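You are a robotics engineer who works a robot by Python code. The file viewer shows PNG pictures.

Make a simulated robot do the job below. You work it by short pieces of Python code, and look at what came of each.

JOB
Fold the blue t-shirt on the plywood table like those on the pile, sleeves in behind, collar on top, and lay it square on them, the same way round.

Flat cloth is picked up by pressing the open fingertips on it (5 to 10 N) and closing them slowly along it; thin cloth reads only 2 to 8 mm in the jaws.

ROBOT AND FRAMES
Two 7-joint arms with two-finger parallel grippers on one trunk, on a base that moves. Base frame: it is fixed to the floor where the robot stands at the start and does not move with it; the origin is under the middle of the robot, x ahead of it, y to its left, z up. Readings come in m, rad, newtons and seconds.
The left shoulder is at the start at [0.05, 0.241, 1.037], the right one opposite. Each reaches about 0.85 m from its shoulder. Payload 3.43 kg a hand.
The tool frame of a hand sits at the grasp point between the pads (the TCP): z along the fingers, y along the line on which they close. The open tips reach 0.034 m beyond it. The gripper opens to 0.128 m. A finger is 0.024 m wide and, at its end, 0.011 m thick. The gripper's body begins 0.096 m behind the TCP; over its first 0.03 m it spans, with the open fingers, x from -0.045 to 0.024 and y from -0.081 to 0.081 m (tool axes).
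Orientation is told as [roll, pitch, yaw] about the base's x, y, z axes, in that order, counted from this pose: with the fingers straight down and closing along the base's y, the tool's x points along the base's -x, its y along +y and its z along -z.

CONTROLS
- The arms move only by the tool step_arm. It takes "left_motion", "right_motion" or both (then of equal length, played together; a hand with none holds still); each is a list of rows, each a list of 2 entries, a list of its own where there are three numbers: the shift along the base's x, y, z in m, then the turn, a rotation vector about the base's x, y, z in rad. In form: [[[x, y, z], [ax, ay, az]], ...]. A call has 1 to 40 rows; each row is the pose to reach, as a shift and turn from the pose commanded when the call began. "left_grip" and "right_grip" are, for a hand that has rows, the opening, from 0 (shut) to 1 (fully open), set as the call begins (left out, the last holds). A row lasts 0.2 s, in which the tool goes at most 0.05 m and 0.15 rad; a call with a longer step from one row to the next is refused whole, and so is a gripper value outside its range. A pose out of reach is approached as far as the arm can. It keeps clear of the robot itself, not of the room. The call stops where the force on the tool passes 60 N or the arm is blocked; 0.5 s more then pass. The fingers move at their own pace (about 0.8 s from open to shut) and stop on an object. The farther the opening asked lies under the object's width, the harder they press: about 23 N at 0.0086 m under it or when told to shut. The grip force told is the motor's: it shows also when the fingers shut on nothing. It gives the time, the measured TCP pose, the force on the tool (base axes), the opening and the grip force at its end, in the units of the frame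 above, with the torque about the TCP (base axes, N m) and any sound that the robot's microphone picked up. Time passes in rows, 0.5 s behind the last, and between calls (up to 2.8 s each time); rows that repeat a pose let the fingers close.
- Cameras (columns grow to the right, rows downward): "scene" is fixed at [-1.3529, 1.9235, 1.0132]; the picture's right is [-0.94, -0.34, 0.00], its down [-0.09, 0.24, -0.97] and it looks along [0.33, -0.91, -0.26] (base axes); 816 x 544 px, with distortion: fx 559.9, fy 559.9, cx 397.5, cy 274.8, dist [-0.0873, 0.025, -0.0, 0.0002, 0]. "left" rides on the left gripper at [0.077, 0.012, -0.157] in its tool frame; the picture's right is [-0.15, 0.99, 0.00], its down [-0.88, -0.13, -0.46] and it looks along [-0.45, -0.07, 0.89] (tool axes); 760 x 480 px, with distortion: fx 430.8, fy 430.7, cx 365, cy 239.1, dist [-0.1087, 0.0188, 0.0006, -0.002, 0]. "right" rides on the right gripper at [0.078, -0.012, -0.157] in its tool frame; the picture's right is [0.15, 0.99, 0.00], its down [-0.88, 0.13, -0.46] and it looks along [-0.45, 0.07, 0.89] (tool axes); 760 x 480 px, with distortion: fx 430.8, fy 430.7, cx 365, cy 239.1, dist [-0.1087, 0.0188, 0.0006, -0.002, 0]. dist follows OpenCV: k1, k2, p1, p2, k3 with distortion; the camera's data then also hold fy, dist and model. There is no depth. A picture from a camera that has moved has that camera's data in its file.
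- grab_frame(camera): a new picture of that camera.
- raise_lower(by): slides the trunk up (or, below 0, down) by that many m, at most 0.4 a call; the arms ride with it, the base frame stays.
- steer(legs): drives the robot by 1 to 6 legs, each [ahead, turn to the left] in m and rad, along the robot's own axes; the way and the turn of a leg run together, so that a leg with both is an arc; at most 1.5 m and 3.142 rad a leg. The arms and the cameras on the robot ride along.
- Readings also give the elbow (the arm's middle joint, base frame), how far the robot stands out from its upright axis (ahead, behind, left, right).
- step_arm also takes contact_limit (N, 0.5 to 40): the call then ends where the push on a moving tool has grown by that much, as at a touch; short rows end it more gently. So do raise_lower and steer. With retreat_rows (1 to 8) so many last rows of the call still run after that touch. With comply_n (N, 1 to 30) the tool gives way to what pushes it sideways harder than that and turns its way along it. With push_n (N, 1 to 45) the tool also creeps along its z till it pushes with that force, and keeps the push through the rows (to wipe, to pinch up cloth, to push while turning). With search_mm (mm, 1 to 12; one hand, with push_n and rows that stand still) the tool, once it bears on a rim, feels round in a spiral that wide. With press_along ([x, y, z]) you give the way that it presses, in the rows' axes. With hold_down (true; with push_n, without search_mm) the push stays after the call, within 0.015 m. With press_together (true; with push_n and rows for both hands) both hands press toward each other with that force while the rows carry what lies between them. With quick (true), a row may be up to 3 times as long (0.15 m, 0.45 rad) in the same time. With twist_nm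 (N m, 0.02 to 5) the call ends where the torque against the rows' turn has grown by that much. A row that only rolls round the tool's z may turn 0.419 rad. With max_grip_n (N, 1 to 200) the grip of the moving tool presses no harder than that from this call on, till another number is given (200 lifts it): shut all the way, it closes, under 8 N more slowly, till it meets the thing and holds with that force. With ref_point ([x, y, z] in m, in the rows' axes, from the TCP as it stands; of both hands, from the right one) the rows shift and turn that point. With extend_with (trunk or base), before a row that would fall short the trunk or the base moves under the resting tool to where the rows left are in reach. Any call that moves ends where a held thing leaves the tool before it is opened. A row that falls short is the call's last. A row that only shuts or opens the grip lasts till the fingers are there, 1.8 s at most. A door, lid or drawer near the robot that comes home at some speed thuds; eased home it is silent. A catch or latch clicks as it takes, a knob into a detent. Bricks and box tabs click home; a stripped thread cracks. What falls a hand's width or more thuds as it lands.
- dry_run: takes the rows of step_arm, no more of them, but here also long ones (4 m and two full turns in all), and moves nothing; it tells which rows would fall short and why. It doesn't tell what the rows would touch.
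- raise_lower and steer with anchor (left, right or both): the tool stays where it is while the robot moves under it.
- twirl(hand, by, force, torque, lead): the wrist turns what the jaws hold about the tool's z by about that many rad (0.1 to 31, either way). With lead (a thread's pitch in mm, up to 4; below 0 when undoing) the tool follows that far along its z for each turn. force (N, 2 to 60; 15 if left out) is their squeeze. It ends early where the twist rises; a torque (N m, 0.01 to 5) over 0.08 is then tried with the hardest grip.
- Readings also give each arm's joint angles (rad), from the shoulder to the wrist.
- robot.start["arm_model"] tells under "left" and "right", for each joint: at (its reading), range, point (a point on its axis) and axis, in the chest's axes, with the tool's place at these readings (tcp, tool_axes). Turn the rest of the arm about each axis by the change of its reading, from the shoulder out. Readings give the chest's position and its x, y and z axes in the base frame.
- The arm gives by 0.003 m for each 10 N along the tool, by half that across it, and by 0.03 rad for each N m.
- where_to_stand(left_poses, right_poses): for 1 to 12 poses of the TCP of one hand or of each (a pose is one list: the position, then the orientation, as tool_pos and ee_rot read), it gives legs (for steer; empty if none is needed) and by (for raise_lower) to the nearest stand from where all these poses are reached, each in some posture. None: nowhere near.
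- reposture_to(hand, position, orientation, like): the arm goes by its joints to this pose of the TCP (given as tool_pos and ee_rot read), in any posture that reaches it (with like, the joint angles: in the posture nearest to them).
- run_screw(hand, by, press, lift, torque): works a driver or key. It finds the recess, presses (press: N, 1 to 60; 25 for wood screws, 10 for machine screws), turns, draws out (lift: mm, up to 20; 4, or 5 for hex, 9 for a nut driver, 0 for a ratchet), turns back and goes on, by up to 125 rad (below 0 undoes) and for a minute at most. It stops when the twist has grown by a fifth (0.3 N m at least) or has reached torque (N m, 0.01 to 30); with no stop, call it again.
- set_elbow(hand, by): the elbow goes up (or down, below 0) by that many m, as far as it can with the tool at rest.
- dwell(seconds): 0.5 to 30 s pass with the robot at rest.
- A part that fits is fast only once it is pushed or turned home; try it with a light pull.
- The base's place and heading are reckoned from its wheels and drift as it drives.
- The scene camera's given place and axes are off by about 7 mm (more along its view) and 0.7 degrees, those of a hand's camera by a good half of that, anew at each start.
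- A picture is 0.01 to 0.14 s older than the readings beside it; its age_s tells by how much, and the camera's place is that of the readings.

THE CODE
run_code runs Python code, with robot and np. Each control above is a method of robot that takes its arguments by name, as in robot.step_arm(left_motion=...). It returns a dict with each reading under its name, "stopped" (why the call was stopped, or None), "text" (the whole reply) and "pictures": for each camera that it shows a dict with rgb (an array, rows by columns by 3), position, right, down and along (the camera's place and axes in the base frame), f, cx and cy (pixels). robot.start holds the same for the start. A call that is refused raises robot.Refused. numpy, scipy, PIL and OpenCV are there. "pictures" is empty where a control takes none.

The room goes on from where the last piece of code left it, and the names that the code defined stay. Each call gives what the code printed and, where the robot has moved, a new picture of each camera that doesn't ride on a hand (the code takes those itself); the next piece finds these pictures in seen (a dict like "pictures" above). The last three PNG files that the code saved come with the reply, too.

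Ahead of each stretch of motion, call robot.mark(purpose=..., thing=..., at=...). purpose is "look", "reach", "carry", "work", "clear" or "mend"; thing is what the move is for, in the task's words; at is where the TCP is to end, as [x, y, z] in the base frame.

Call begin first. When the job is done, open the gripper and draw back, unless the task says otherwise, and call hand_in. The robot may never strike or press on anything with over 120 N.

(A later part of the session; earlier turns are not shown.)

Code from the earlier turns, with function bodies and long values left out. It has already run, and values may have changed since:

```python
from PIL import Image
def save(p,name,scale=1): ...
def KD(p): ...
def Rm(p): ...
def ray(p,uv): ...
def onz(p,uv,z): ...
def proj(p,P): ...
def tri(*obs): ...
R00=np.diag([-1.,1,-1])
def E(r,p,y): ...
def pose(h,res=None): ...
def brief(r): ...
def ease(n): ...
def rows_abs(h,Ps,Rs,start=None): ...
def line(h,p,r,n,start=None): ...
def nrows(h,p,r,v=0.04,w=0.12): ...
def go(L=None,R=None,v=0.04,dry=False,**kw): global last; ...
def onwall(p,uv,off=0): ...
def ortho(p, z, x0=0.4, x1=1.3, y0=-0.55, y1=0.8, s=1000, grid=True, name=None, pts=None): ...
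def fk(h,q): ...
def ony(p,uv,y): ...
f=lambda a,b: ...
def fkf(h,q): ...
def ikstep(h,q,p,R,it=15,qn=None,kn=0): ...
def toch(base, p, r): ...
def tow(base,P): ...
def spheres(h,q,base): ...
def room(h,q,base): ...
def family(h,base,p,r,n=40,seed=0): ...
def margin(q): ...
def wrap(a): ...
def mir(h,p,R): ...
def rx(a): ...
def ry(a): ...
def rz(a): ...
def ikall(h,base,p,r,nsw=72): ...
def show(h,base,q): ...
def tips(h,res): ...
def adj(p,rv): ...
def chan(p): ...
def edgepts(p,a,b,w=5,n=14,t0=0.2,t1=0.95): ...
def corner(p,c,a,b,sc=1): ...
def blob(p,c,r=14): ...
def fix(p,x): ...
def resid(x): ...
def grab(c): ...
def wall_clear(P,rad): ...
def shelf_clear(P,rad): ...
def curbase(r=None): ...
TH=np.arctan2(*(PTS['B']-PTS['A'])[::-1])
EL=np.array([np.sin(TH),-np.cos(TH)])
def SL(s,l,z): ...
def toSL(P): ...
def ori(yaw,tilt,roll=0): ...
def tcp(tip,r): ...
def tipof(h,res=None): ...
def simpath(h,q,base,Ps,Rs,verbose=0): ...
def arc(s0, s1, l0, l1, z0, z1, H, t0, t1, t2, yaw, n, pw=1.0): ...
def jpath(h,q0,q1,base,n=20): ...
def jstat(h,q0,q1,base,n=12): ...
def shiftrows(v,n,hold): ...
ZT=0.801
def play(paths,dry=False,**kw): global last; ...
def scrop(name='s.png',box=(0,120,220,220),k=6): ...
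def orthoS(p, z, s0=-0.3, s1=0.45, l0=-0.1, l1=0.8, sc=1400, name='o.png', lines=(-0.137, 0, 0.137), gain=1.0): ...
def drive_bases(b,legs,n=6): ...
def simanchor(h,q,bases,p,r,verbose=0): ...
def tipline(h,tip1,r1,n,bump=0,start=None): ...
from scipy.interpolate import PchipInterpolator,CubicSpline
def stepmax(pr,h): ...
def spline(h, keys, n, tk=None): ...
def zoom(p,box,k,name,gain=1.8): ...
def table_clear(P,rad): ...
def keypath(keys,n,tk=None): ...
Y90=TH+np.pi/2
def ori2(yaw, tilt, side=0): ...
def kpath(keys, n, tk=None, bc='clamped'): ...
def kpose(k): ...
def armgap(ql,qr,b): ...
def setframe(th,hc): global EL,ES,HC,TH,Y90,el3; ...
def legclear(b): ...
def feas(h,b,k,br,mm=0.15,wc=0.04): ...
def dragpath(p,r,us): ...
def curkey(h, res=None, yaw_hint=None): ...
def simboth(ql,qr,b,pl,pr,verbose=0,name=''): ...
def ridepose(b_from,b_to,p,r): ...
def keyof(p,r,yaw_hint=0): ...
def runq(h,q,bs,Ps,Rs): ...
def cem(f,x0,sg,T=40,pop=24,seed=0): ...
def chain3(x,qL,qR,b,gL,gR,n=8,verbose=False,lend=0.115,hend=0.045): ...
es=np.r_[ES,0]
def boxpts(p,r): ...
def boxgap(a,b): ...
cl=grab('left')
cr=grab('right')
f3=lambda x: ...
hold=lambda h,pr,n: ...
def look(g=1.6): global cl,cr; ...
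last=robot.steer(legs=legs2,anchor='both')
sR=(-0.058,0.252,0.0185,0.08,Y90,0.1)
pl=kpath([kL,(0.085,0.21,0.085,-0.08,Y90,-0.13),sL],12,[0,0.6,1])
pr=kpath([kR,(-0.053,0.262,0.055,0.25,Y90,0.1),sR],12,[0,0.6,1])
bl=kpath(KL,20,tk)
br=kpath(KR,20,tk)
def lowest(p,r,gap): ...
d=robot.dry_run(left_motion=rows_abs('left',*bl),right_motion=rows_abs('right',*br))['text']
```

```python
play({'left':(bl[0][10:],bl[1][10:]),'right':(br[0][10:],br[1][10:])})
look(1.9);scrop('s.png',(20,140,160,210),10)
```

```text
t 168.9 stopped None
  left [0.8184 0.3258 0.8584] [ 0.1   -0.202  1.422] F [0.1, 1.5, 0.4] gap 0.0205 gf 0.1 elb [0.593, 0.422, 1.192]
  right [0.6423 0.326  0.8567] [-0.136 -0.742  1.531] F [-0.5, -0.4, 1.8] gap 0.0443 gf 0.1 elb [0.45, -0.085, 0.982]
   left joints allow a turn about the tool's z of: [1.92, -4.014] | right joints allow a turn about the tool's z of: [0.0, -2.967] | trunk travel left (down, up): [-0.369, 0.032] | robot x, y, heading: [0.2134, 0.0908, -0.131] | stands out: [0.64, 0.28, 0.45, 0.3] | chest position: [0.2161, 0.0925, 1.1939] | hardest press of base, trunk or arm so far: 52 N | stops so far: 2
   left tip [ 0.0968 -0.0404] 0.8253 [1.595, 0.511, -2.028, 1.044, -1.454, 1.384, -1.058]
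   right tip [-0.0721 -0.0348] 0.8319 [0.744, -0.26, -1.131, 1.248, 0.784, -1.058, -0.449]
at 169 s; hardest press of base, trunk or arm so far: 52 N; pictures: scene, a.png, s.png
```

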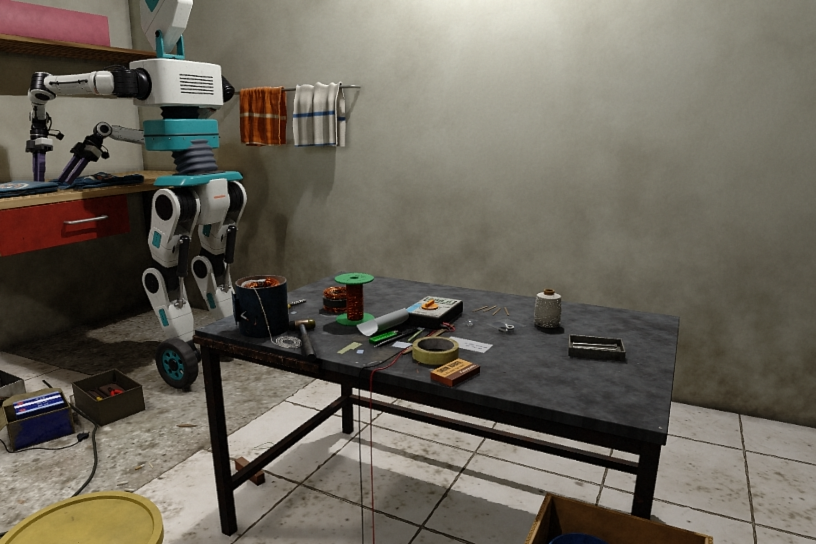

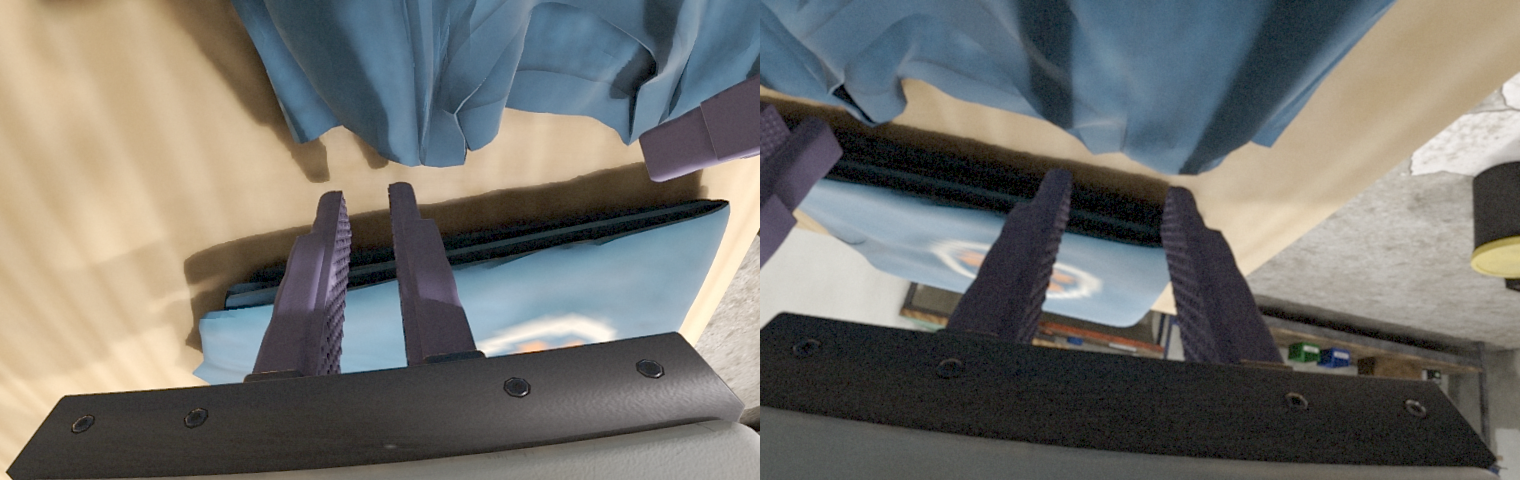

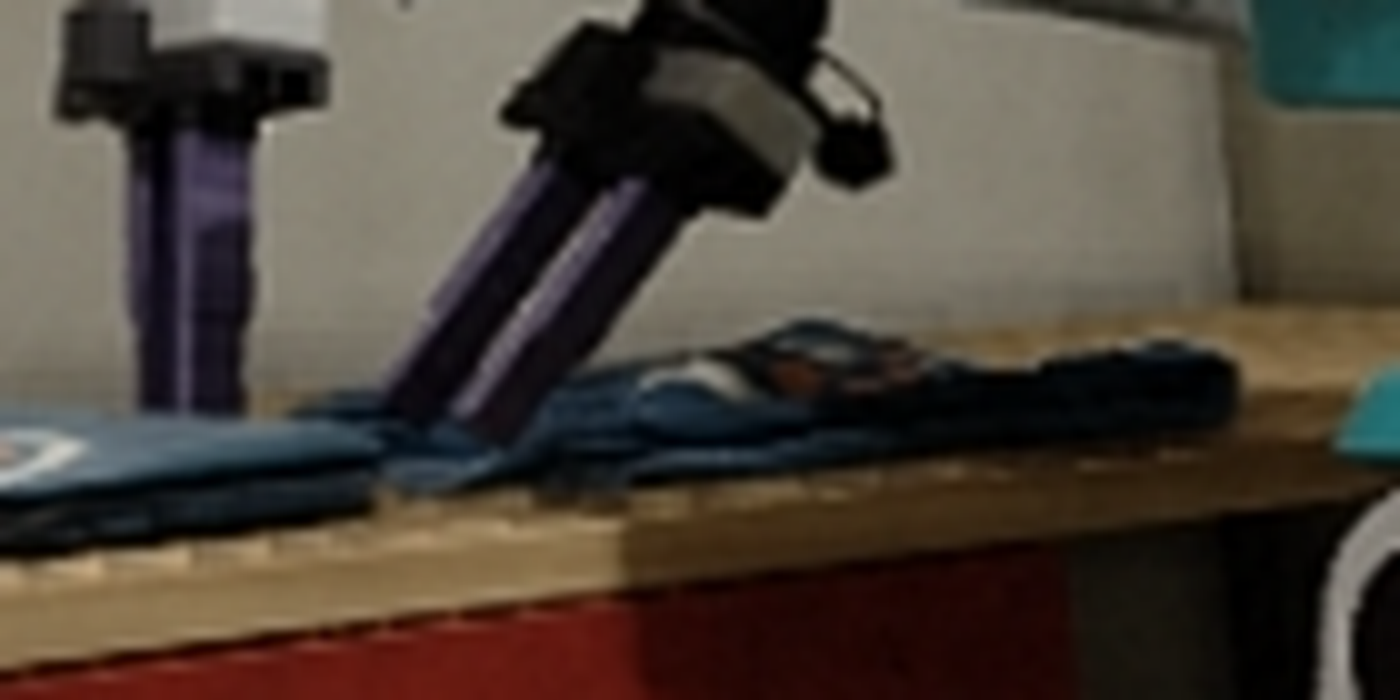

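```python
def kp(k):
    r=ori(k[4],k[3],k[5]);return tcp(SL(k[0],k[1],ZT+k[2]),r),r
def feas2(h,b,k,mm=0.15):
    out=[]
    for q in ikall(h,b,*kp(k),nsw=18):
        if margin(q)>mm and q[3]>0.55 and q[1]<1.7 and q[2]<0.8 and min(room(h,q,b))>0.035: out.append(q)
    return out
def summ(F): return ''.join(c*min(3,sum(1 for q in F if q[5]*sg>0)) for c,sg in(('+',1),('-',-1))) or '.'
for b in [(0.215,0.09,-0.13),(0.215,0.09,0.15),(0.215,0.09,0.45),(0.27,0.12,0.2),(0.27,0.16,0.2),(0.27,0.16,0.45),(0.29,0.16,0.3),(0.29,0.2,0.3),(0.29,0.2,0.5),(0.32,0.14,0.45)]:
    b=(*b,1.198);print(b,'leg',legclear(b))
    print('   pickL',[(t,summ(feas2('left',b,(-0.085,0.045,0.012,t,Y90,0)))) for t in(0,0.25,0.5,0.7)])
    print('   pickR',[(t,summ(feas2('right',b,(0.085,0.045,0.012,t,Y90,0)))) for t in(0,0.25,0.5,0.7)])
    print('   placeL',[(t,summ(feas2('left',b,(0.165,-0.302,0.045,t,TH,0)))) for t in(0.3,0.5,0.7,0.9)])
    print('   placeR',[(t,summ(feas2('right',b,(0.165,-0.14,0.045,t,TH,0)))) for t in(0.3,0.5,0.7,0.9)])
```

```text
(0.215, 0.09, -0.13, 1.198) leg 0.119
   pickL [(0, '+++---'), (0.25, '+++-'), (0.5, '++'), (0.7, '++')]
   pickR [(0, '.'), (0.25, '.'), (0.5, '.'), (0.7, '.')]
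   placeL [(0.3, '.'), (0.5, '+++---'), (0.7, '+++---'), (0.9, '+++---')]
   placeR [(0.3, '.'), (0.5, '.'), (0.7, '.'), (0.9, '.')]
(0.215, 0.09, 0.15, 1.198) leg 0.131
   pickL [(0, '+++---'), (0.25, '+++---'), (0.5, '++-'), (0.7, '++')]
   pickR [(0, '.'), (0.25, '+++---'), (0.5, '+++---'), (0.7, '+++---')]
   placeL [(0.3, '.'), (0.5, '.'), (0.7, '.'), (0.9, '+++---')]
   placeR [(0.3, '.'), (0.5, '.'), (0.7, '.'), (0.9, '.')]
(0.215, 0.09, 0.45, 1.198) leg 0.082
   pickL [(0, '+++---'), (0.25, '+++---'), (0.5, '++--'), (0.7, '.')]
   pickR [(0, '+++---'), (0.25, '+++---'), (0.5, '+++---'), (0.7, '+++---')]
   placeL [(0.3, '.'), (0.5, '.'), (0.7, '.'), (0.9, '.')]
   placeR [(0.3, '.'), (0.5, '.'), (0.7, '.'), (0.9, '.')]
(0.27, 0.12, 0.2, 1.198) leg 0.071
   pickL [(0, '+++---'), (0.25, '+++-'), (0.5, '+++'), (0.7, '+')]
   pickR [(0, '+++---'), (0.25, '+++---'), (0.5, '+++---'), (0.7, '+++---')]
   placeL [(0.3, '.'), (0.5, '++---'), (0.7, '+++---'), (0.9, '+++---')]
   placeR [(0.3, '.'), (0.5, '.'), (0.7, '.'), (0.9, '.')]
(0.27, 0.16, 0.2, 1.198) leg 0.076
   pickL [(0, '+++---'), (0.25, '+++-'), (0.5, '++'), (0.7, '.')]
   pickR [(0, '+++---'), (0.25, '+++---'), (0.5, '+++---'), (0.7, '+++---')]
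   placeL [(0.3, '.'), (0.5, '---'), (0.7, '+---'), (0.9, '+++---')]
   placeR [(0.3, '.'), (0.5, '.'), (0.7, '.'), (0.9, '.')]
(0.27, 0.16, 0.45, 1.198) leg 0.036
   pickL [(0, '+++---'), (0.25, '+++---'), (0.5, '.'), (0.7, '.')]
   pickR [(0, '---'), (0.25, '+---'), (0.5, '+++---'), (0.7, '+++---')]
   placeL [(0.3, '.'), (0.5, '.'), (0.7, '+++---'), (0.9, '+++---')]
   placeR [(0.3, '.'), (0.5, '.'), (0.7, '+++---'), (0.9, '+---')]
(0.29, 0.16, 0.3, 1.198) leg 0.038
   pickL [(0, '+++---'), (0.25, '+++-'), (0.5, '++'), (0.7, '.')]
   pickR [(0, '---'), (0.25, '+---'), (0.5, '+++---'), (0.7, '+++---')]
   placeL [(0.3, '.'), (0.5, '+---'), (0.7, '+---'), (0.9, '+++---')]
   placeR [(0.3, '.'), (0.5, '.'), (0.7, '.'), (0.9, '.')]
(0.29, 0.2, 0.3, 1.198) leg 0.043
   pickL [(0, '+++---'), (0.25, '+++-'), (0.5, '.'), (0.7, '.')]
   pickR [(0, '---'), (0.25, '+---'), (0.5, '+++---'), (0.7, '+++---')]
   placeL [(0.3, '+---'), (0.5, '---'), (0.7, '++---'), (0.9, '+++---')]
   placeR [(0.3, '.'), (0.5, '.'), (0.7, '+-'), (0.9, '.')]
(0.29, 0.2, 0.5, 1.198) leg 0.015
   pickL [(0, '+++---'), (0.25, '.'), (0.5, '.'), (0.7, '.')]
   pickR [(0, '---'), (0.25, '+---'), (0.5, '++---'), (0.7, '+++---')]
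   placeL [(0.3, '.'), (0.5, '.'), (0.7, '+---'), (0.9, '+++---')]
   placeR [(0.3, '+++---'), (0.5, '+++---'), (0.7, '+++---'), (0.9, '+++---')]
(0.32, 0.14, 0.45, 1.198) leg -0.016
   pickL [(0, '+++---'), (0.25, '+++--'), (0.5, '.'), (0.7, '.')]
   pickR [(0, '---'), (0.25, '---'), (0.5, '+++---'), (0.7, '++---')]
   placeL [(0.3, '.'), (0.5, '++---'), (0.7, '+---'), (0.9, '+++---')]
   placeR [(0.3, '.'), (0.5, '++--'), (0.7, '+-'), (0.9, '.')]
at 169 s; hardest press of base, trunk or arm so far: 52 N; pictures: none, as the robot has not moved
```

```python
pic_b=(cl,cr)
A=orthoS(cl,0.815,s0=-0.18,s1=0.25,l0=-0.17,l1=0.15,sc=2200,name=None,gain=1.5);B_=orthoS(cr,0.815,s0=-0.18,s1=0.25,l0=-0.17,l1=0.15,sc=2200,name=None,gain=1.8)
Image.fromarray(np.hstack([A,B_])).save('o.png')
zoom(cl,(220,0,760,220),2.8,'z.png',gain=1.3)
```

```text
at 169 s; hardest press of base, trunk or arm so far: 52 N; pictures: o.png, z.png
```

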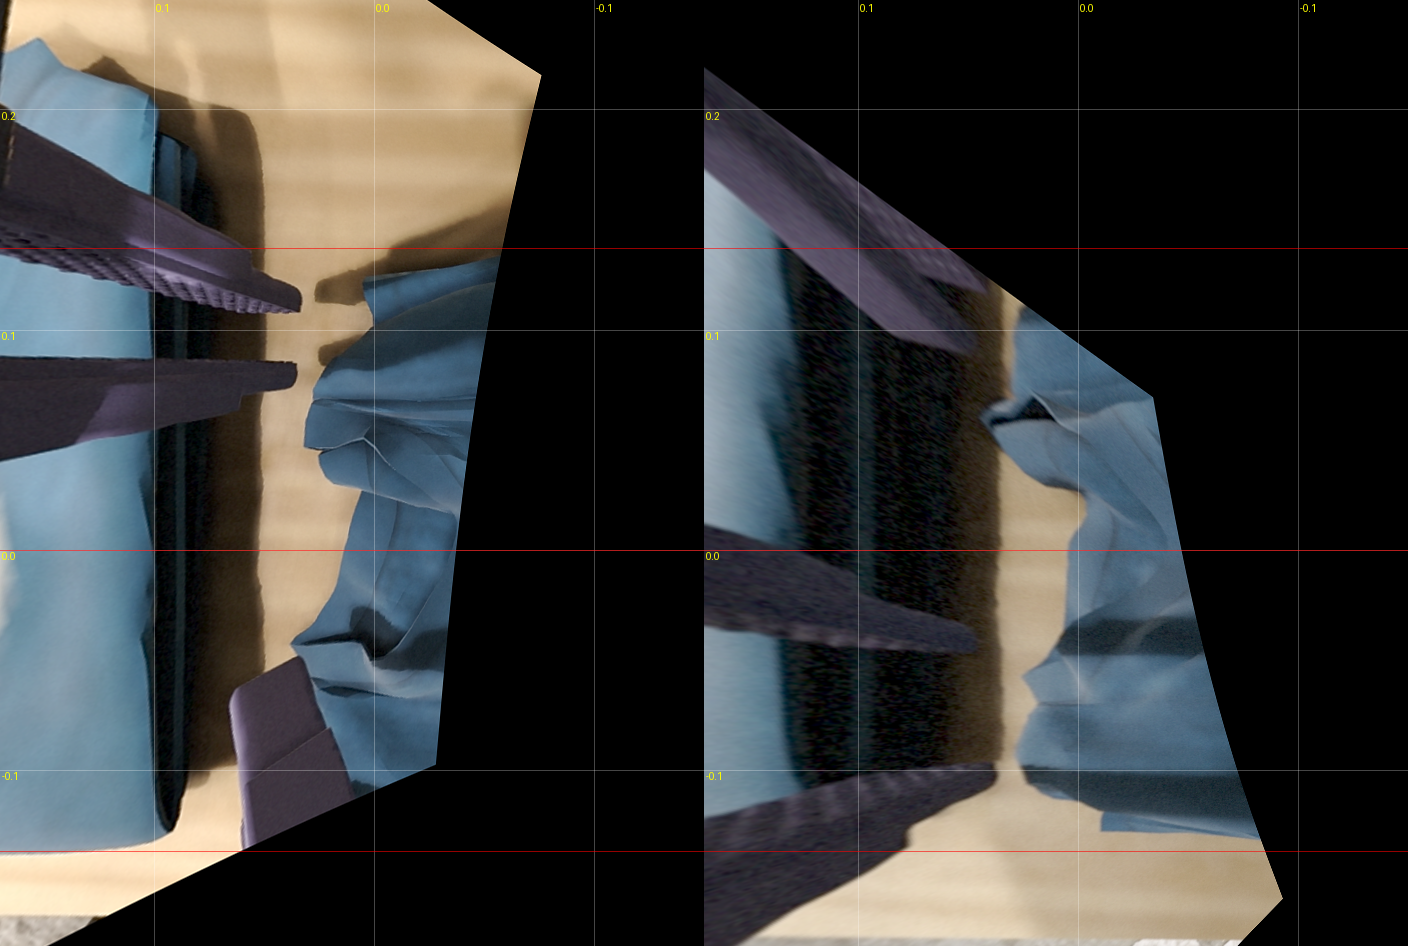

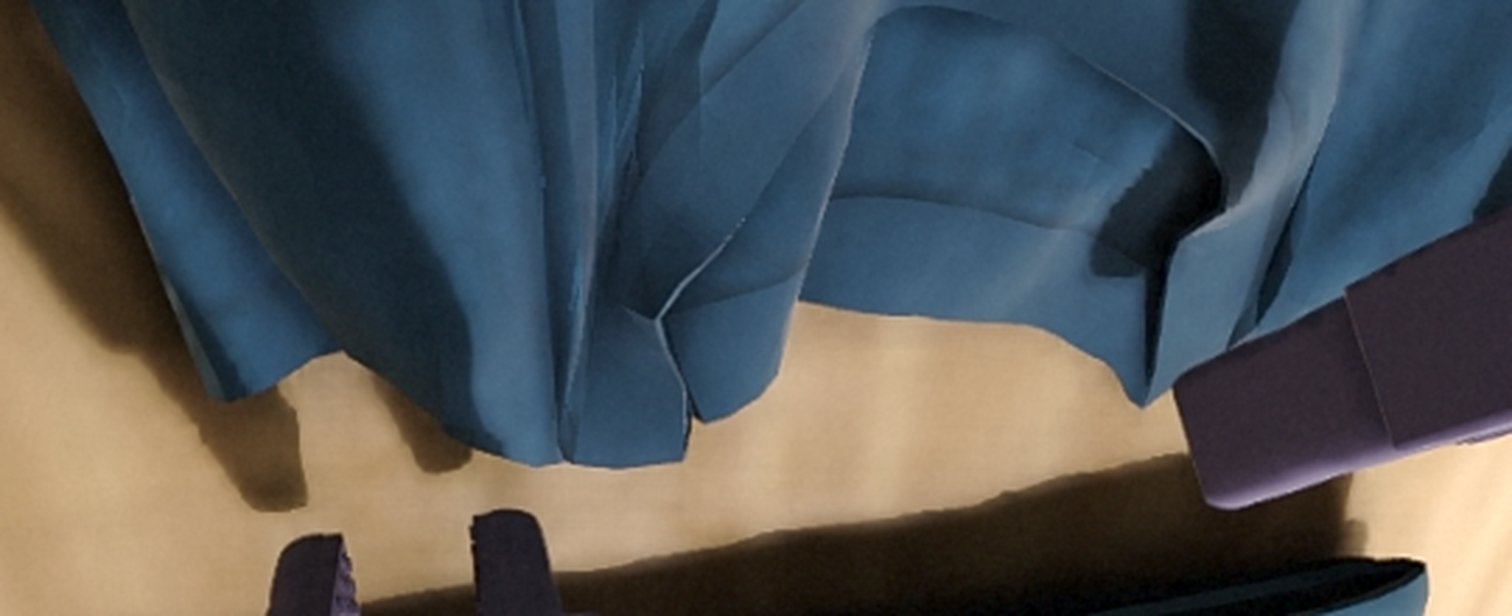

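```python
b=curbase();qL=np.array(last['left_joint angles']);qR=np.array(last['right_joint angles'])
kL=keyof(*pose('left'),yaw_hint=Y90);kR=keyof(*pose('right'),yaw_hint=Y90);print(np.round(kL,3),np.round(kR,3))
tL=(0.081,-0.019,0.016,0.05,Y90,-0.03);tR=(-0.088,-0.025,0.021,0.68,Y90,0.03)
pl=kpath([kL,(0.088,-0.028,0.042,0.13,Y90,-0.07),tL],8);pr=kpath([kR,(-0.084,-0.029,0.045,0.72,Y90,0.07),tR],8)
simboth(qL,qR,b,pl,pr,name='to shoulders',verbose=8);print(min(boxgap((a,c),(d,e)) for a,c,d,e in zip(*pl,*pr)))
d=robot.dry_run(left_motion=rows_abs('left',*pl),right_motion=rows_abs('right',*pr))['text'];print(d)
if 'every row' in d:
    robot.mark(purpose='reach',thing='shoulders of the blue t-shirt',at=[float(v) for v in kpose(tL)[0]])
    play({'left':pl,'right':pr},left_grip=0.02,right_grip=0.02)
    look(1.5)
```

```text
[ 0.097 -0.04   0.024  0.203  1.442 -0.098] [-0.072 -0.035  0.031  0.746  1.439  0.1  ]
== to shoulders steps [(np.float64(0.009), 0.032), (np.float64(0.008), 0.019)]
left maxerr 0.0000 minmargin 0.54 wall 0.690 shelf 0.240 table 0.083
     [ 1.6   0.51 -2.02  1.05 -1.45  1.39 -1.06] [0.    0.542 0.69  0.253 0.092] [0.59 0.42 1.19]
     [ 1.6   0.65 -1.99  1.25 -1.44  1.25 -1.  ] [0.    0.578 0.69  0.268 0.083] [0.58 0.46 1.19]
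right maxerr 0.0000 minmargin 0.14 wall 0.208 shelf 0.401 table 0.067
     [ 0.74 -0.25 -1.13  1.26  0.78 -1.07 -0.44] [0.    0.147 0.208 0.41  0.075] [ 0.45 -0.09  0.98]
     [ 0.75 -0.27 -1.13  1.25  0.81 -1.14 -0.41] [0.    0.136 0.208 0.411 0.067] [ 0.45 -0.08  0.98]
   armgap (np.float64(0.042), (8, 9)) at 7 q6R -1.15 q2 0.51 -0.27
0.0187
every row is in reach
t 170.9 stopped None
  left [0.7976 0.3114 0.8506] [ 0.031 -0.054  1.45 ] F [-1.0, 1.4, 1.3] gap 0.0029 gf 0.0 elb [0.576, 0.463, 1.195]
  right [0.6273 0.3192 0.8481] [-0.042 -0.688  1.475] F [1.3, 0.7, 2.5] gap 0.0027 gf 0.1 elb [0.467, -0.095, 1.002]
   left joints allow a turn about the tool's z of: [1.92, -4.014] | right joints allow a turn about the tool's z of: [0.175, -2.793] | trunk travel left (down, up): [-0.369, 0.032] | robot x, y, heading: [0.2134, 0.0908, -0.131] | stands out: [0.62, 0.28, 0.49, 0.3] | chest position: [0.2161, 0.0925, 1.1978] | hardest press of base, trunk or arm so far: 52 N | stops so far: 2
   left tip [ 0.0801 -0.0185] 0.8167 [1.59, 0.654, -1.99, 1.25, -1.45, 1.246, -0.983]
   right tip [-0.088  -0.0248] 0.8219 [0.829, -0.229, -1.248, 1.239, 0.911, -1.054, -0.356]
at 171 s; hardest press of base, trunk or arm so far: 52 N; pictures: scene, a.png
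```

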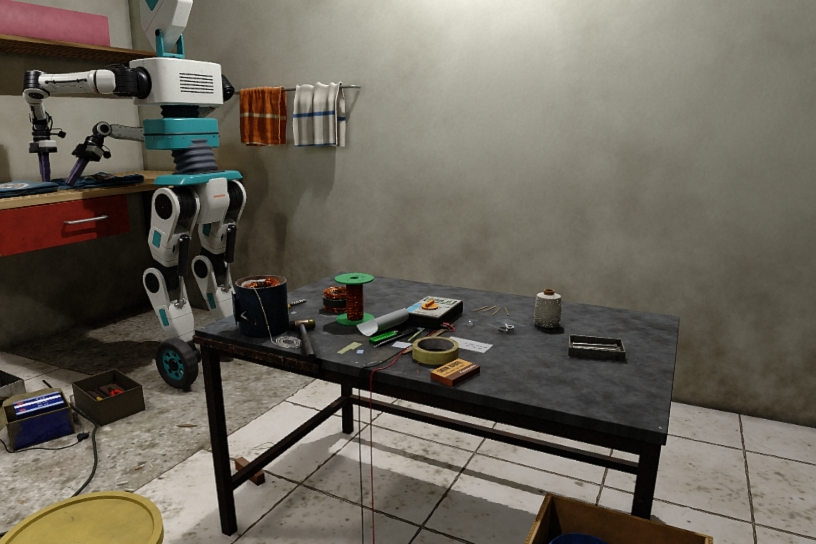

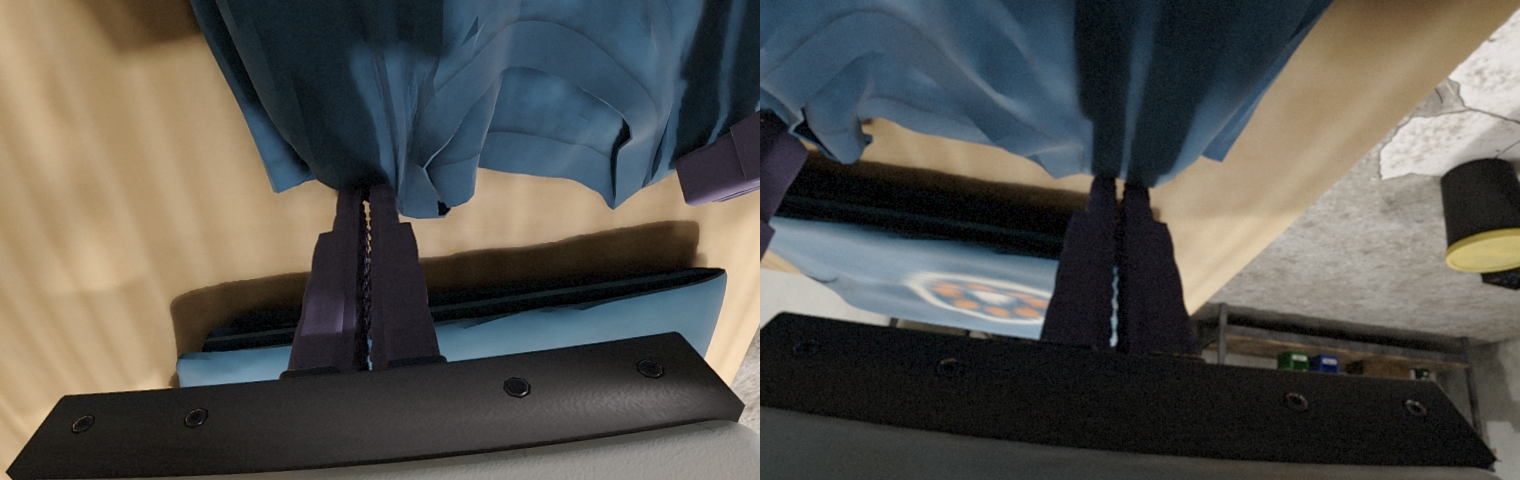

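```python
el=np.r_[EL,0]
u=[0,0,0,0,0,0]+list(ease(8))
Lr=[[list(map(float,es*0.038*x+el*0.003*min(1,(i+1)/2))),[0,0,0]] for i,x in enumerate(u)];Rr=[[list(map(float,-es*0.018*x)),[0,0,0]] for x in u]
print(robot.dry_run(left_motion=Lr,right_motion=Rr)['text'])
robot.mark(purpose='work',thing='blue t-shirt: smooth the shoulders apart',at=[float(v) for v in pose('left')[0]+es*0.038-[0,0,0.011]])
last=robot.step_arm(left_motion=Lr,right_motion=Rr,push_n=6,press_along=[0,0,-1]);brief(last)
print(toSL(tipof('left')),tipof('left')[2],toSL(tipof('right')),tipof('right')[2])
look(1.5)
orthoS(cl,0.81,s0=-0.18,s1=0.25,l0=-0.17,l1=0.15,sc=2200,name='o.png',gain=1.5)
```

```text
every row is in reach
t 174.4 stopped None
  left [0.8354 0.3036 0.8373] [ 0.035 -0.049  1.45 ] F [-0.9, 3.1, 4.6] gap 0.0017 gf 0.1 elb [0.592, 0.422, 1.174]
  right [0.6093 0.3221 0.835 ] [-0.049 -0.695  1.478] F [1.5, -2.5, 6.4] gap 0.003 gf 0.6 elb [0.458, -0.098, 0.99]
   left joints allow a turn about the tool's z of: [1.745, -4.189] | right joints allow a turn about the tool's z of: [1.047, -2.967] | trunk travel left (down, up): [-0.369, 0.032] | robot x, y, heading: [0.2135, 0.0908, -0.131] | stands out: [0.66, 0.28, 0.45, 0.3] | chest position: [0.2153, 0.0921, 1.1979] | hardest press of base, trunk or arm so far: 52 N | stops so far: 2
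[[ 0.1184 -0.0153]] 0.8033616067151944 [[-0.106  -0.0256]] 0.8089175175149756
at 176 s; hardest press of base, trunk or arm so far: 52 N; pictures: scene, a.png, o.png
```

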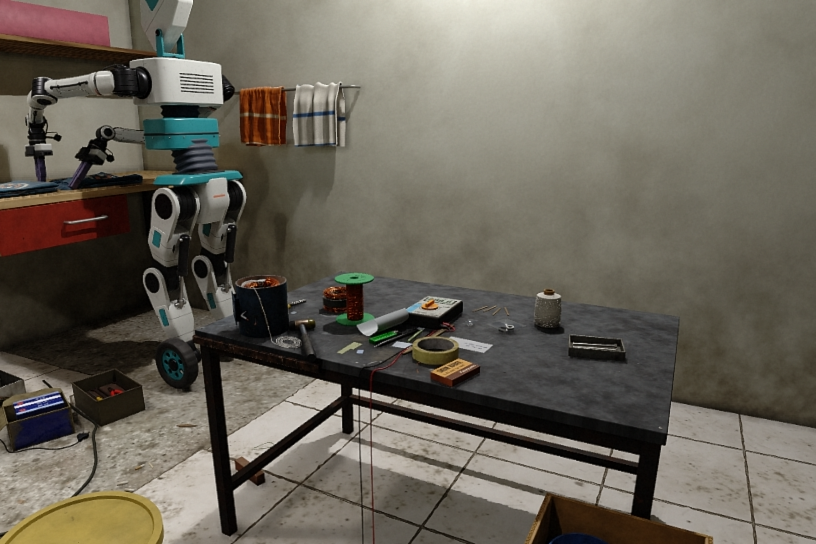

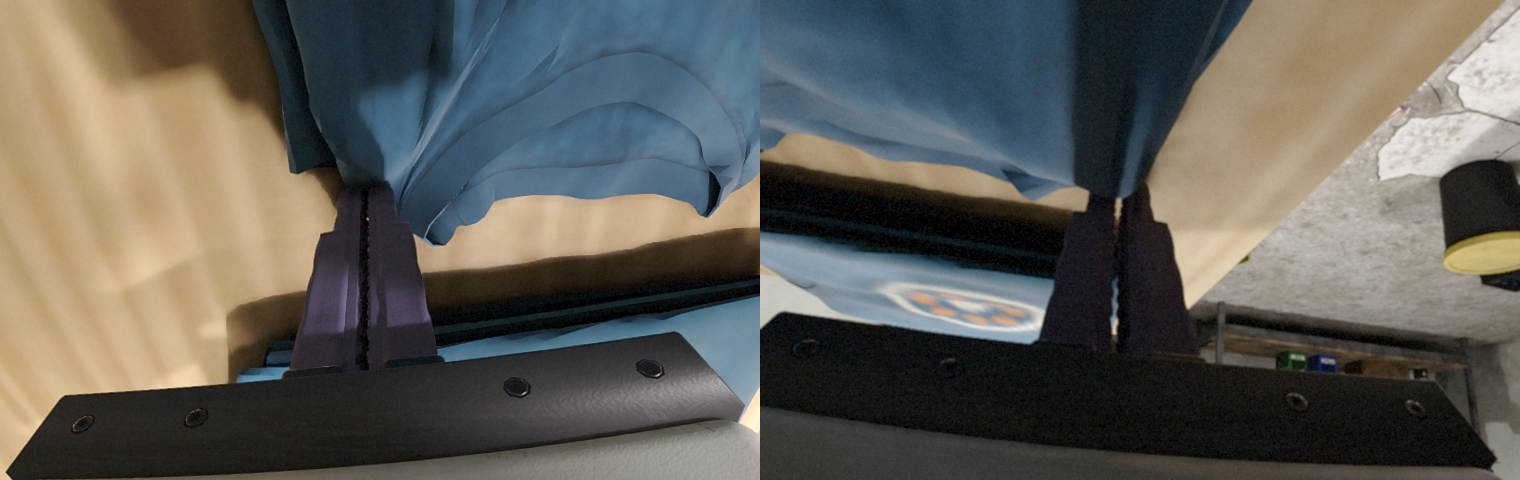

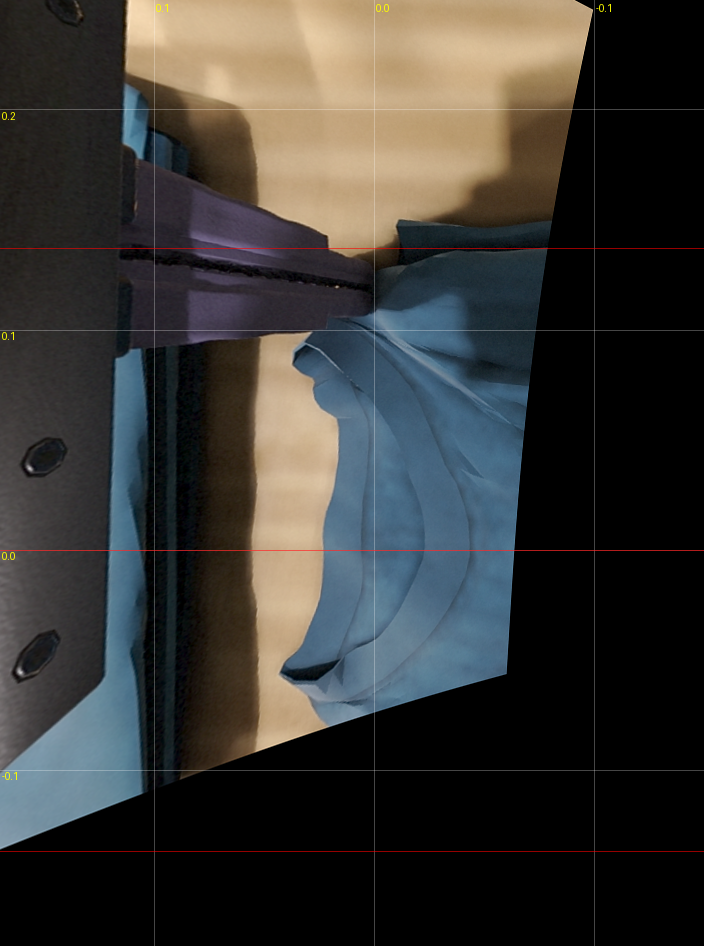

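```python
YP=TH+np.pi
def pairkeys(cs,cl_,h,psi,tL,rL,tR,rR,d=0.09):
    # centre, height, turn of the pair; r>0: fingers lean toward the collar end; t>0: fingers lean toward the left hand's side
    ds,dl=np.cos(psi),-np.sin(psi)   # right hand's side
    return (cs-d*ds,cl_-d*dl,h,tL,YP+psi,-rL),(cs+d*ds,cl_+d*dl,h,tR,YP+psi,-rR)
for k in pairkeys(0.128,-0.228,0.065,-np.pi/2,0,0.6,0.3,0.6):
    p,r=kp(k);print(p.round(3),(r.as_matrix()@R00)[:,2].round(2),(r.as_matrix()@R00)[:,0].round(2))
def pick_q(h,b,k,qref):
    F=[q for q in ikall(h,b,*kp(k),nsw=24) if q[5]*qref[5]>0 and q[2]<0.8]
    return min(F,key=lambda q:np.sum((q[:6]-qref[:6])**2)+3*max(0,0.2-margin(q))/0.2) if F else None
qLc=np.array(last['left_joint angles']);qRc=np.array(last['right_joint angles'])
for b in[(0.25,0.13,0.3,1.198),(0.26,0.15,0.38,1.198),(0.27,0.17,0.35,1.198)]:
    print(b,legclear(b))
    for nm,ks in(('pick',pairkeys(0.015,0.045,0.01,0,-0.15,0,-0.1,0)),('hang',pairkeys(-0.11,-0.228,0.30,-np.pi/2,0,0.1,0.6,0.1)),('end',pairkeys(0.128,-0.228,0.065,-np.pi/2,0,0.6,0.3,0.55))):
        for h,k,qr in(('left',ks[0],qLc),('right',ks[1],qRc)):
            q=pick_q(h,b,k,qr);print(' ',nm,h,end='')
            show(h,b,q) if q is not None else print(' none')
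```

```text
[0.863 0.607 0.894] [ 0.56 -0.07 -0.83] [-0.12 -0.99 -0.  ]
[0.839 0.42  0.893] [ 0.59  0.17 -0.79] [-0.12 -0.95 -0.3 ]
(0.25, 0.13, 0.3, 1.198) 0.075
  pick left    [ 1.57  0.3  -1.96  1.85 -1.83  1.14  1.2 ] m 0.60 [0.678 0.393 0.076] elb [0.493 0.535 1.19 ]
  pick right    [ 1.13  0.1  -1.17  1.04  0.93 -1.59 -1.89] m 0.41 [0.294 0.279 0.077] elb [ 0.645 -0.014  1.074]
  hang left    [ 2.14  0.91 -1.89  1.34 -1.27  1.68 -1.59] m 0.33 [0.729 0.276 0.367] elb [0.326 0.65  1.302]
  hang right    [ 1.44 -0.13 -1.02  1.55  1.06 -1.61  0.38] m 0.27 [0.294 0.253 0.294] elb [0.642 0.059 1.167]
  end left    [ 1.42  0.57 -1.67  0.85 -1.43  0.76 -1.77] m 0.81 [0.729 0.328 0.116] elb [0.438 0.598 1.154]
  end right    [ 1.31 -0.27 -1.51  0.72  0.75 -1.15  0.08] m 0.13 [0.294 0.311 0.115] elb [0.61  0.095 1.122]
(0.26, 0.15, 0.38, 1.198) 0.055
  pick left    [ 1.52  0.17 -1.9   1.79 -1.85  1.19  1.19] m 0.58 [0.678 0.393 0.076] elb [0.49  0.539 1.175]
  pick right    [ 1.1   0.32 -1.2   1.3   0.99 -1.62 -1.76] m 0.39 [0.328 0.279 0.077] elb [ 0.677 -0.029  1.069]
  hang left    [ 2.03  0.82 -1.74  1.35 -1.3   1.7  -1.53] m 0.30 [0.745 0.276 0.367] elb [0.329 0.665 1.295]
  hang right    [ 1.46  0.02 -1.05  1.73  1.12 -1.63  0.51] m 0.37 [0.328 0.224 0.299] elb [0.679 0.069 1.172]
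  end left    [ 1.5   0.44 -1.88  0.84 -1.27  0.68 -1.76] m 0.68 [0.745 0.328 0.116] elb [0.442 0.605 1.172]
  end right    [ 1.21 -0.04 -1.37  1.07  0.58 -1.32  0.16] m 0.37 [0.328 0.301 0.115] elb [0.654 0.081 1.093]
(0.27, 0.17, 0.35, 1.198) 0.052
  pick left    [ 1.51  0.16 -1.9   1.83 -1.87  1.21  1.27] m 0.56 [0.678 0.393 0.076] elb [0.513 0.548 1.172]
  pick right    [ 1.09  0.35 -1.21  1.37  0.99 -1.63 -1.76] m 0.38 [0.344 0.279 0.077] elb [ 0.681 -0.03   1.066]
  hang left    [ 2.07  0.89 -1.75  1.48 -1.29  1.7  -1.45] m 0.30 [0.768 0.276 0.367] elb [0.333 0.692 1.295]
  hang right    [ 1.46  0.04 -1.05  1.8   1.14 -1.64  0.54] m 0.36 [0.344 0.218 0.3  ] elb [0.688 0.073 1.173]
  end left    [ 1.53  0.54 -1.9   1.04 -1.42  0.65 -1.56] m 0.66 [0.768 0.328 0.116] elb [0.445 0.642 1.18 ]
  end right    [ 1.2  -0.   -1.38  1.17  0.58 -1.35  0.18] m 0.40 [0.344 0.298 0.115] elb [0.665 0.079 1.088]
at 176 s; hardest press of base, trunk or arm so far: 52 N; pictures: none, as the robot has not moved
```

```python
def kpath2(keys,n,tk=None):
    K=np.array(keys,float);tt=np.linspace(0,1,len(K)) if tk is None else np.array(tk)
    c=CubicSpline(tt,K,bc_type='clamped');o=[kp(c(u)) for u in np.arange(1,n+1)/n];return [a for a,_ in o],[a for _,a in o]
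def keyof2(p,r,yh):
    t=p+0.034*(r.as_matrix()@R00)[:,2];s,l=toSL(t)[0];y,pi_,ro=r.as_euler('ZYX');y=yh+wrap(y-yh);return (s,l,t[2]-ZT,-pi_,y,ro)
b0=curbase();legs4=[[0,0.83],[0.052,-0.34]]
B=drive_bases(b0,legs4);b4=B[-1];print(np.round(b4,3),min(legclear(x) for x in B))
oL,oR=pairkeys(0.015,0.06,0.14,0,-0.15,0,-0.1,0)
s1L=keyof2(*ridepose(b4,b0,*kp(oL)),YP-0.5);s1R=keyof2(*ridepose(b4,b0,*kp(oR)),YP-0.5);print(np.round(s1L,3),np.round(s1R,3))
cL=keyof2(*pose('left'),Y90);cR=keyof2(*pose('right'),Y90);print(np.round(cL,3),np.round(cR,3))
pl=kpath2([cL,(0.114,-0.012,0.035,0.03,Y90+0.02,0.03),(0.045,0.085,0.13,-0.08,Y90+0.5,0),s1L],20,[0,0.2,0.58,1])
pr=kpath2([cR,(-0.103,-0.012,0.04,0.66,Y90+0.05,-0.04),(-0.04,0.24,0.125,0.25,Y90+0.45,0),s1R],20,[0,0.17,0.56,1])
qL1,qR1=simboth(qLc,qRc,b0,pl,pr,name='stage1',verbose=5);print(min(boxgap((a,c),(d,e)) for a,c,d,e in zip(*pl,*pr)),stepmax(pl,'left'),stepmax(pr,'right'))
print('ride',np.min([room(h,q,x) for x in B for h,q in(('left',qL1),('right',qR1))],axis=0))
gL,gR=pairkeys(0.015,0.045,0.012,0,-0.15,0,-0.1,0)
qL2,qR2=simboth(qL1,qR1,b4,kpath2([oL,gL],8),kpath2([oR,gR],8),name='down',verbose=8)
```

```text
[0.26  0.118 0.359 1.198] 0.053
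[-0.072  0.279  0.14  -0.15   2.527  0.   ] [ 0.087  0.364  0.14  -0.1    2.527  0.   ]
[ 0.118 -0.015  0.002  0.049  1.45   0.035] [-0.106 -0.026  0.008  0.695  1.478 -0.049]
== stage1 steps [(np.float64(0.036), 0.097), (np.float64(0.039), 0.113)]
left maxerr 0.0000 minmargin 0.60 wall 0.461 shelf 0.193 table 0.072
     [ 1.52  0.51 -1.95  0.95 -1.4   1.27 -1.13] [0.    0.621 0.689 0.267 0.072] [0.59 0.42 1.18]
     [ 1.64  0.6  -1.92  1.15 -1.38  1.33 -0.97] [0.    0.641 0.689 0.216 0.13 ] [0.58 0.45 1.21]
     [ 1.79  0.69 -1.91  1.55 -1.37  1.32 -0.32] [0.    0.661 0.689 0.196 0.192] [0.56 0.47 1.25]
     [ 1.89  0.47 -1.89  1.89 -1.44  1.22  0.72] [0.    0.625 0.543 0.267 0.209] [0.58 0.41 1.28]
     [ 1.9   0.26 -1.87  1.91 -1.47  1.21  1.12] [0.    0.602 0.461 0.277 0.206] [0.59 0.35 1.29]
right maxerr 0.0000 minmargin 0.16 wall 0.161 shelf 0.170 table 0.057
     [ 0.79 -0.21 -1.27  1.29  0.86 -1.04 -0.31] [0.    0.189 0.207 0.432 0.057] [ 0.46 -0.1   0.99]
     [ 0.95 -0.08 -1.18  1.49  1.05 -1.35 -0.35] [0.    0.317 0.207 0.35  0.127] [ 0.49 -0.14  1.02]
     [ 1.17  0.18 -1.1   1.56  1.34 -1.74 -0.75] [0.    0.264 0.181 0.242 0.188] [ 0.51 -0.23  1.09]
     [ 1.35  0.26 -1.2   1.36  1.28 -1.83 -1.45] [0.    0.175 0.164 0.181 0.207] [ 0.52 -0.25  1.14]
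     [ 1.39  0.27 -1.24  1.29  1.22 -1.77 -1.71] [0.    0.233 0.161 0.17  0.207] [ 0.52 -0.26  1.15]
   armgap (np.float64(0.027), (10, 7)) at 16 q6R -1.84 q2 0.26 -0.21
0.0612 (np.float64(0.036), 0.097) (np.float64(0.039), 0.113)
ride [0.209  0.1651 0.2059]
== down steps [(np.float64(0.024), 0.0), (np.float64(0.024), 0.0)]
left maxerr 0.0000 minmargin 0.49 wall 0.663 shelf 0.303 table 0.078
     [ 1.89  0.26 -1.88  1.91 -1.48  1.2   1.13] [0.    0.601 0.663 0.303 0.2  ] [0.47 0.52 1.29]
     [ 1.68  0.23 -2.08  1.84 -1.75  1.02  1.19] [0.    0.49  0.678 0.392 0.078] [0.49 0.52 1.22]
right maxerr 0.0000 minmargin 0.24 wall 0.293 shelf 0.170 table 0.079
     [ 1.38  0.27 -1.25  1.29  1.22 -1.76 -1.71] [0.    0.243 0.293 0.17  0.201] [ 0.69 -0.04  1.15]
     [ 1.21  0.2  -1.35  1.14  1.09 -1.54 -1.75] [0.    0.471 0.293 0.276 0.079] [ 0.68 -0.03  1.09]
   armgap (np.float64(0.038), (10, 7)) at 0 q6R -1.76 q2 0.23 0.2
at 176 s; hardest press of base, trunk or arm so far: 52 N; pictures: none, as the robot has not moved
```

```python
def pairpath(keys,n,tk=None,d=0.09):
    K=np.array(keys,float);tt=np.linspace(0,1,len(K)) if tk is None else np.array(tk);c=CubicSpline(tt,K,bc_type='clamped')
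    o=[[kp(k) for k in pairkeys(*c(u),d=d)] for u in np.arange(1,n+1)/n]
    return tuple(([x[i][0] for x in o],[x[i][1] for x in o]) for i in(0,1))
G=(0.015,0.045,0.012,0,-0.22,0,-0.1,0);U=(0.01,0.07,0.275,-0.1,-0.2,0.2,0.0,0.25);M=(-0.06,-0.08,0.315,-0.85,-0.1,0.15,0.3,0.25);H=(-0.11,-0.228,0.305,-np.pi/2,0,0.15,0.5,0.15);E=(0.128,-0.228,0.065,-np.pi/2,0,0.62,0.3,0.58)
q1,q2=simboth(qL2,qR2,b4,*pairpath([G,U],12),name='up',verbose=12)
q1,q2=simboth(q1,q2,b4,*pairpath([U,M,H],20),name='turn',verbose=7)
q1,q2=simboth(q1,q2,b4,*pairpath([H,E],16),name='lay',verbose=8)
for ks in([G,U],[U,M,H],[H,E]):
    a,c=pairpath(ks,10);print(min(boxgap((p,r),(p2,r2)) for p,r,p2,r2 in zip(*a,*c)))
```

```text
== up steps [(np.float64(0.033), 0.025), (np.float64(0.033), 0.035)]
left maxerr 0.0000 minmargin 0.47 wall 0.632 shelf 0.240 table 0.082
     [ 1.7   0.25 -2.09  1.92 -1.86  1.    1.29] [0.    0.473 0.674 0.401 0.082] [0.49 0.52 1.23]
     [ 2.18  0.19 -1.7   1.85 -1.27  1.48  1.05] [0.    0.528 0.632 0.24  0.338] [0.45 0.49 1.37]
right maxerr 0.0000 minmargin 0.16 wall 0.293 shelf 0.071 table 0.084
     [ 1.22  0.21 -1.34  1.16  1.1  -1.54 -1.75] [0.    0.463 0.293 0.272 0.084] [ 0.68 -0.03  1.1 ]
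     [ 1.5   0.44 -1.    1.44  1.44 -1.85 -1.61] [0.    0.161 0.293 0.071 0.317] [ 0.7  -0.1   1.19]
   armgap (np.float64(0.053), (10, 7)) at 0 q6R -1.85 q2 0.19 0.21
== turn steps [(np.float64(0.03), 0.112), (np.float64(0.023), 0.116)]
left maxerr 0.0000 minmargin 0.27 wall 0.635 shelf 0.241 table 0.339
     [ 2.18  0.2  -1.7   1.86 -1.27  1.48  1.03] [0.    0.527 0.635 0.241 0.339] [0.44 0.49 1.37]
     [ 2.12  0.72 -1.64  1.93 -1.25  1.59  0.1 ] [0.    0.418 0.715 0.277 0.373] [0.35 0.61 1.32]
     [ 2.01  0.91 -1.63  1.5  -1.34  1.73 -1.22] [0.    0.275 0.715 0.287 0.379] [0.31 0.65 1.28]
     [ 1.98  0.9  -1.63  1.33 -1.38  1.73 -1.61] [0.    0.28  0.715 0.281 0.371] [0.32 0.64 1.28]
right maxerr 0.0000 minmargin 0.15 wall 0.293 shelf 0.072 table 0.317
     [ 1.51  0.43 -1.    1.44  1.44 -1.85 -1.59] [0.    0.16  0.293 0.072 0.317] [ 0.7  -0.1   1.19]
     [ 1.53  0.29 -0.95  1.48  1.46 -1.83 -0.86] [0.    0.178 0.293 0.118 0.324] [ 0.7  -0.05  1.2 ]
     [ 1.54 -0.01 -1.03  1.55  1.23 -1.71  0.17] [0.    0.297 0.293 0.206 0.326] [0.67 0.04 1.2 ]
     [ 1.55 -0.16 -1.08  1.47  1.12 -1.68  0.45] [0.    0.236 0.293 0.227 0.329] [0.65 0.08 1.2 ]
   armgap (np.float64(0.07), (10, 7)) at 0 q6R -1.86 q2 0.2 -0.16
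== lay steps [(np.float64(0.031), 0.044), (np.float64(0.031), 0.044)]
left maxerr 0.0000 minmargin 0.29 wall 0.715 shelf 0.272 table 0.115
     [ 1.97  0.9  -1.64  1.33 -1.38  1.72 -1.6 ] [0.    0.291 0.715 0.28  0.368] [0.32 0.65 1.28]
     [ 1.64  0.77 -1.65  1.2  -1.49  1.13 -1.63] [0.    0.879 0.715 0.288 0.221] [0.37 0.63 1.21]
     [ 1.38  0.5  -1.59  0.78 -1.45  0.77 -1.85] [0.    0.747 0.715 0.334 0.115] [0.43 0.58 1.14]
right maxerr 0.0000 minmargin 0.20 wall 0.293 shelf 0.227 table 0.113
     [ 1.55 -0.16 -1.09  1.46  1.11 -1.67  0.44] [0.    0.239 0.293 0.227 0.328] [0.65 0.08 1.2 ]
     [ 1.41 -0.09 -1.37  1.26  0.86 -1.46  0.3 ] [0.    0.307 0.293 0.253 0.216] [0.66 0.06 1.15]
     [ 1.3  -0.2  -1.53  0.83  0.7  -1.2   0.19] [0.    0.198 0.293 0.296 0.113] [0.63 0.09 1.12]
   armgap (np.float64(0.071), (10, 8)) at 14 q6R -1.67 q2 0.5 -0.2
0.1261
0.1353
0.132
at 176 s; hardest press of base, trunk or arm so far: 52 N; pictures: none, as the robot has not moved
```

```python
oL,oR=pairkeys(0.015,0.06,0.14,0,-0.22,0,-0.1,0)
s1L=keyof2(*ridepose(b4,b0,*kp(oL)),YP-0.5)
pl=kpath2([cL,(0.116,-0.013,0.037,0.03,Y90+0.02,0.03),(0.045,0.085,0.13,-0.1,Y90+0.5,0),s1L],20,[0,0.2,0.58,1])
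pr=kpath2([cR,(-0.104,-0.014,0.045,0.66,Y90+0.05,-0.04),(-0.04,0.24,0.125,0.25,Y90+0.45,0),s1R],20,[0,0.19,0.57,1])
print([np.round(keyof2(p,r,Y90)[:3],3) for p,r in list(zip(*pr))[:6]],[np.round(keyof2(p,r,Y90)[:3],3) for p,r in list(zip(*pl))[:4]])
simboth(qLc,qRc,b0,pl,pr,name='stage1');print(stepmax(pl,'left'),stepmax(pr,'right'))
d=robot.dry_run(left_motion=rows_abs('left',*pl),right_motion=rows_abs('right',*pr))['text'];print(d)
```

```text
[array([-0.106, -0.026,  0.012]), array([-0.106, -0.026,  0.021]), array([-0.105, -0.022,  0.034]), array([-0.104, -0.011,  0.048]), array([-0.101,  0.01 ,  0.061]), array([-0.096,  0.038,  0.074])] [array([ 0.119, -0.015,  0.005]), array([ 0.119, -0.016,  0.013]), array([ 0.118, -0.015,  0.024]), array([ 0.116, -0.013,  0.037])]
== stage1 steps [(np.float64(0.036), 0.099), (np.float64(0.04), 0.115)]
left maxerr 0.0000 minmargin 0.53 wall 0.463 shelf 0.192 table 0.072
right maxerr 0.0000 minmargin 0.16 wall 0.161 shelf 0.170 table 0.057
   armgap (np.float64(0.037), (10, 7)) at 15 q6R -1.85 q2 0.29 -0.22
(np.float64(0.036), 0.099) (np.float64(0.04), 0.115)
every row is in reach
at 180 s; hardest press of base, trunk or arm so far: 52 N; pictures: scene
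```

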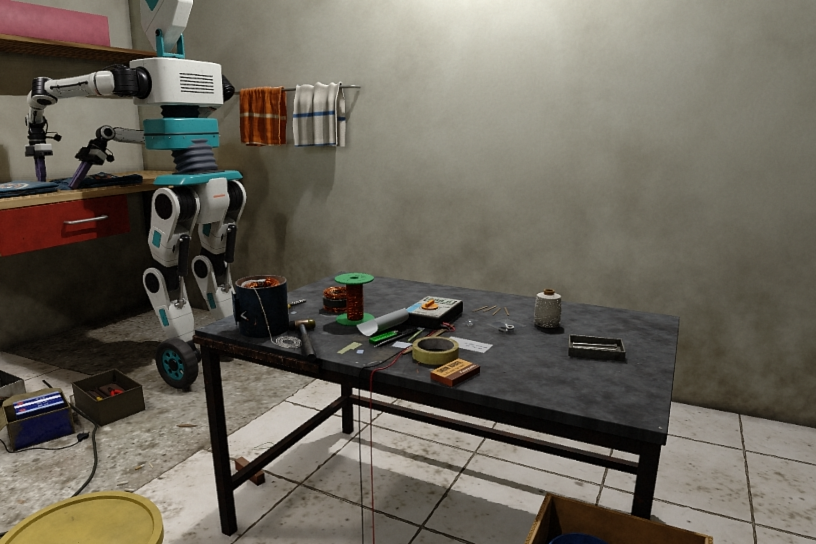

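```python
robot.mark(purpose='reach',thing='open end of the folded blue t-shirt',at=[float(v) for v in kp(gR)[0]])
play({'left':pl,'right':pr})
look(1.5);pic_s1=(cl,cr)
A=orthoS(cl,0.818,s0=-0.22,s1=0.22,l0=-0.12,l1=0.40,sc=1500,name=None,gain=1.6);B_=orthoS(cr,0.818,s0=-0.22,s1=0.22,l0=-0.12,l1=0.40,sc=1500,name=None,gain=1.8)
Image.fromarray(np.hstack([A,B_])).save('o.png');scrop('s.png',(20,140,160,210),10)
```

```text
t 184.6 stopped None
  left [0.6026 0.0416 0.971 ] [-0.003  0.213  2.526] F [1.1, 0.0, -0.1] gap 0.0021 gf 0.1 elb [0.594, 0.357, 1.285]
  right [ 0.7531 -0.0659  0.9716] [0.01 0.11 2.52] F [-0.1, -1.8, 1.2] gap 0.0027 gf 0.0 elb [0.523, -0.26, 1.165]
   left joints allow a turn about the tool's z of: [4.189, -1.745] | right joints allow a turn about the tool's z of: [4.712, -1.222] | trunk travel left (down, up): [-0.369, 0.032] | robot x, y, heading: [0.2134, 0.0908, -0.131] | stands out: [0.63, 0.28, 0.37, 0.38] | chest position: [0.2161, 0.0924, 1.1973] | hardest press of base, trunk or arm so far: 52 N | stops so far: 2
   left tip [-0.0723  0.2787] 0.9378 [1.885, 0.293, -1.862, 1.988, -1.576, 1.196, 1.208]
   right tip [0.0872 0.3653] 0.9378 [1.452, 0.279, -1.351, 1.293, 1.295, -1.717, -1.682]
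at 185 s; hardest press of base, trunk or arm so far: 52 N; pictures: scene, a.png, o.png, s.png
```

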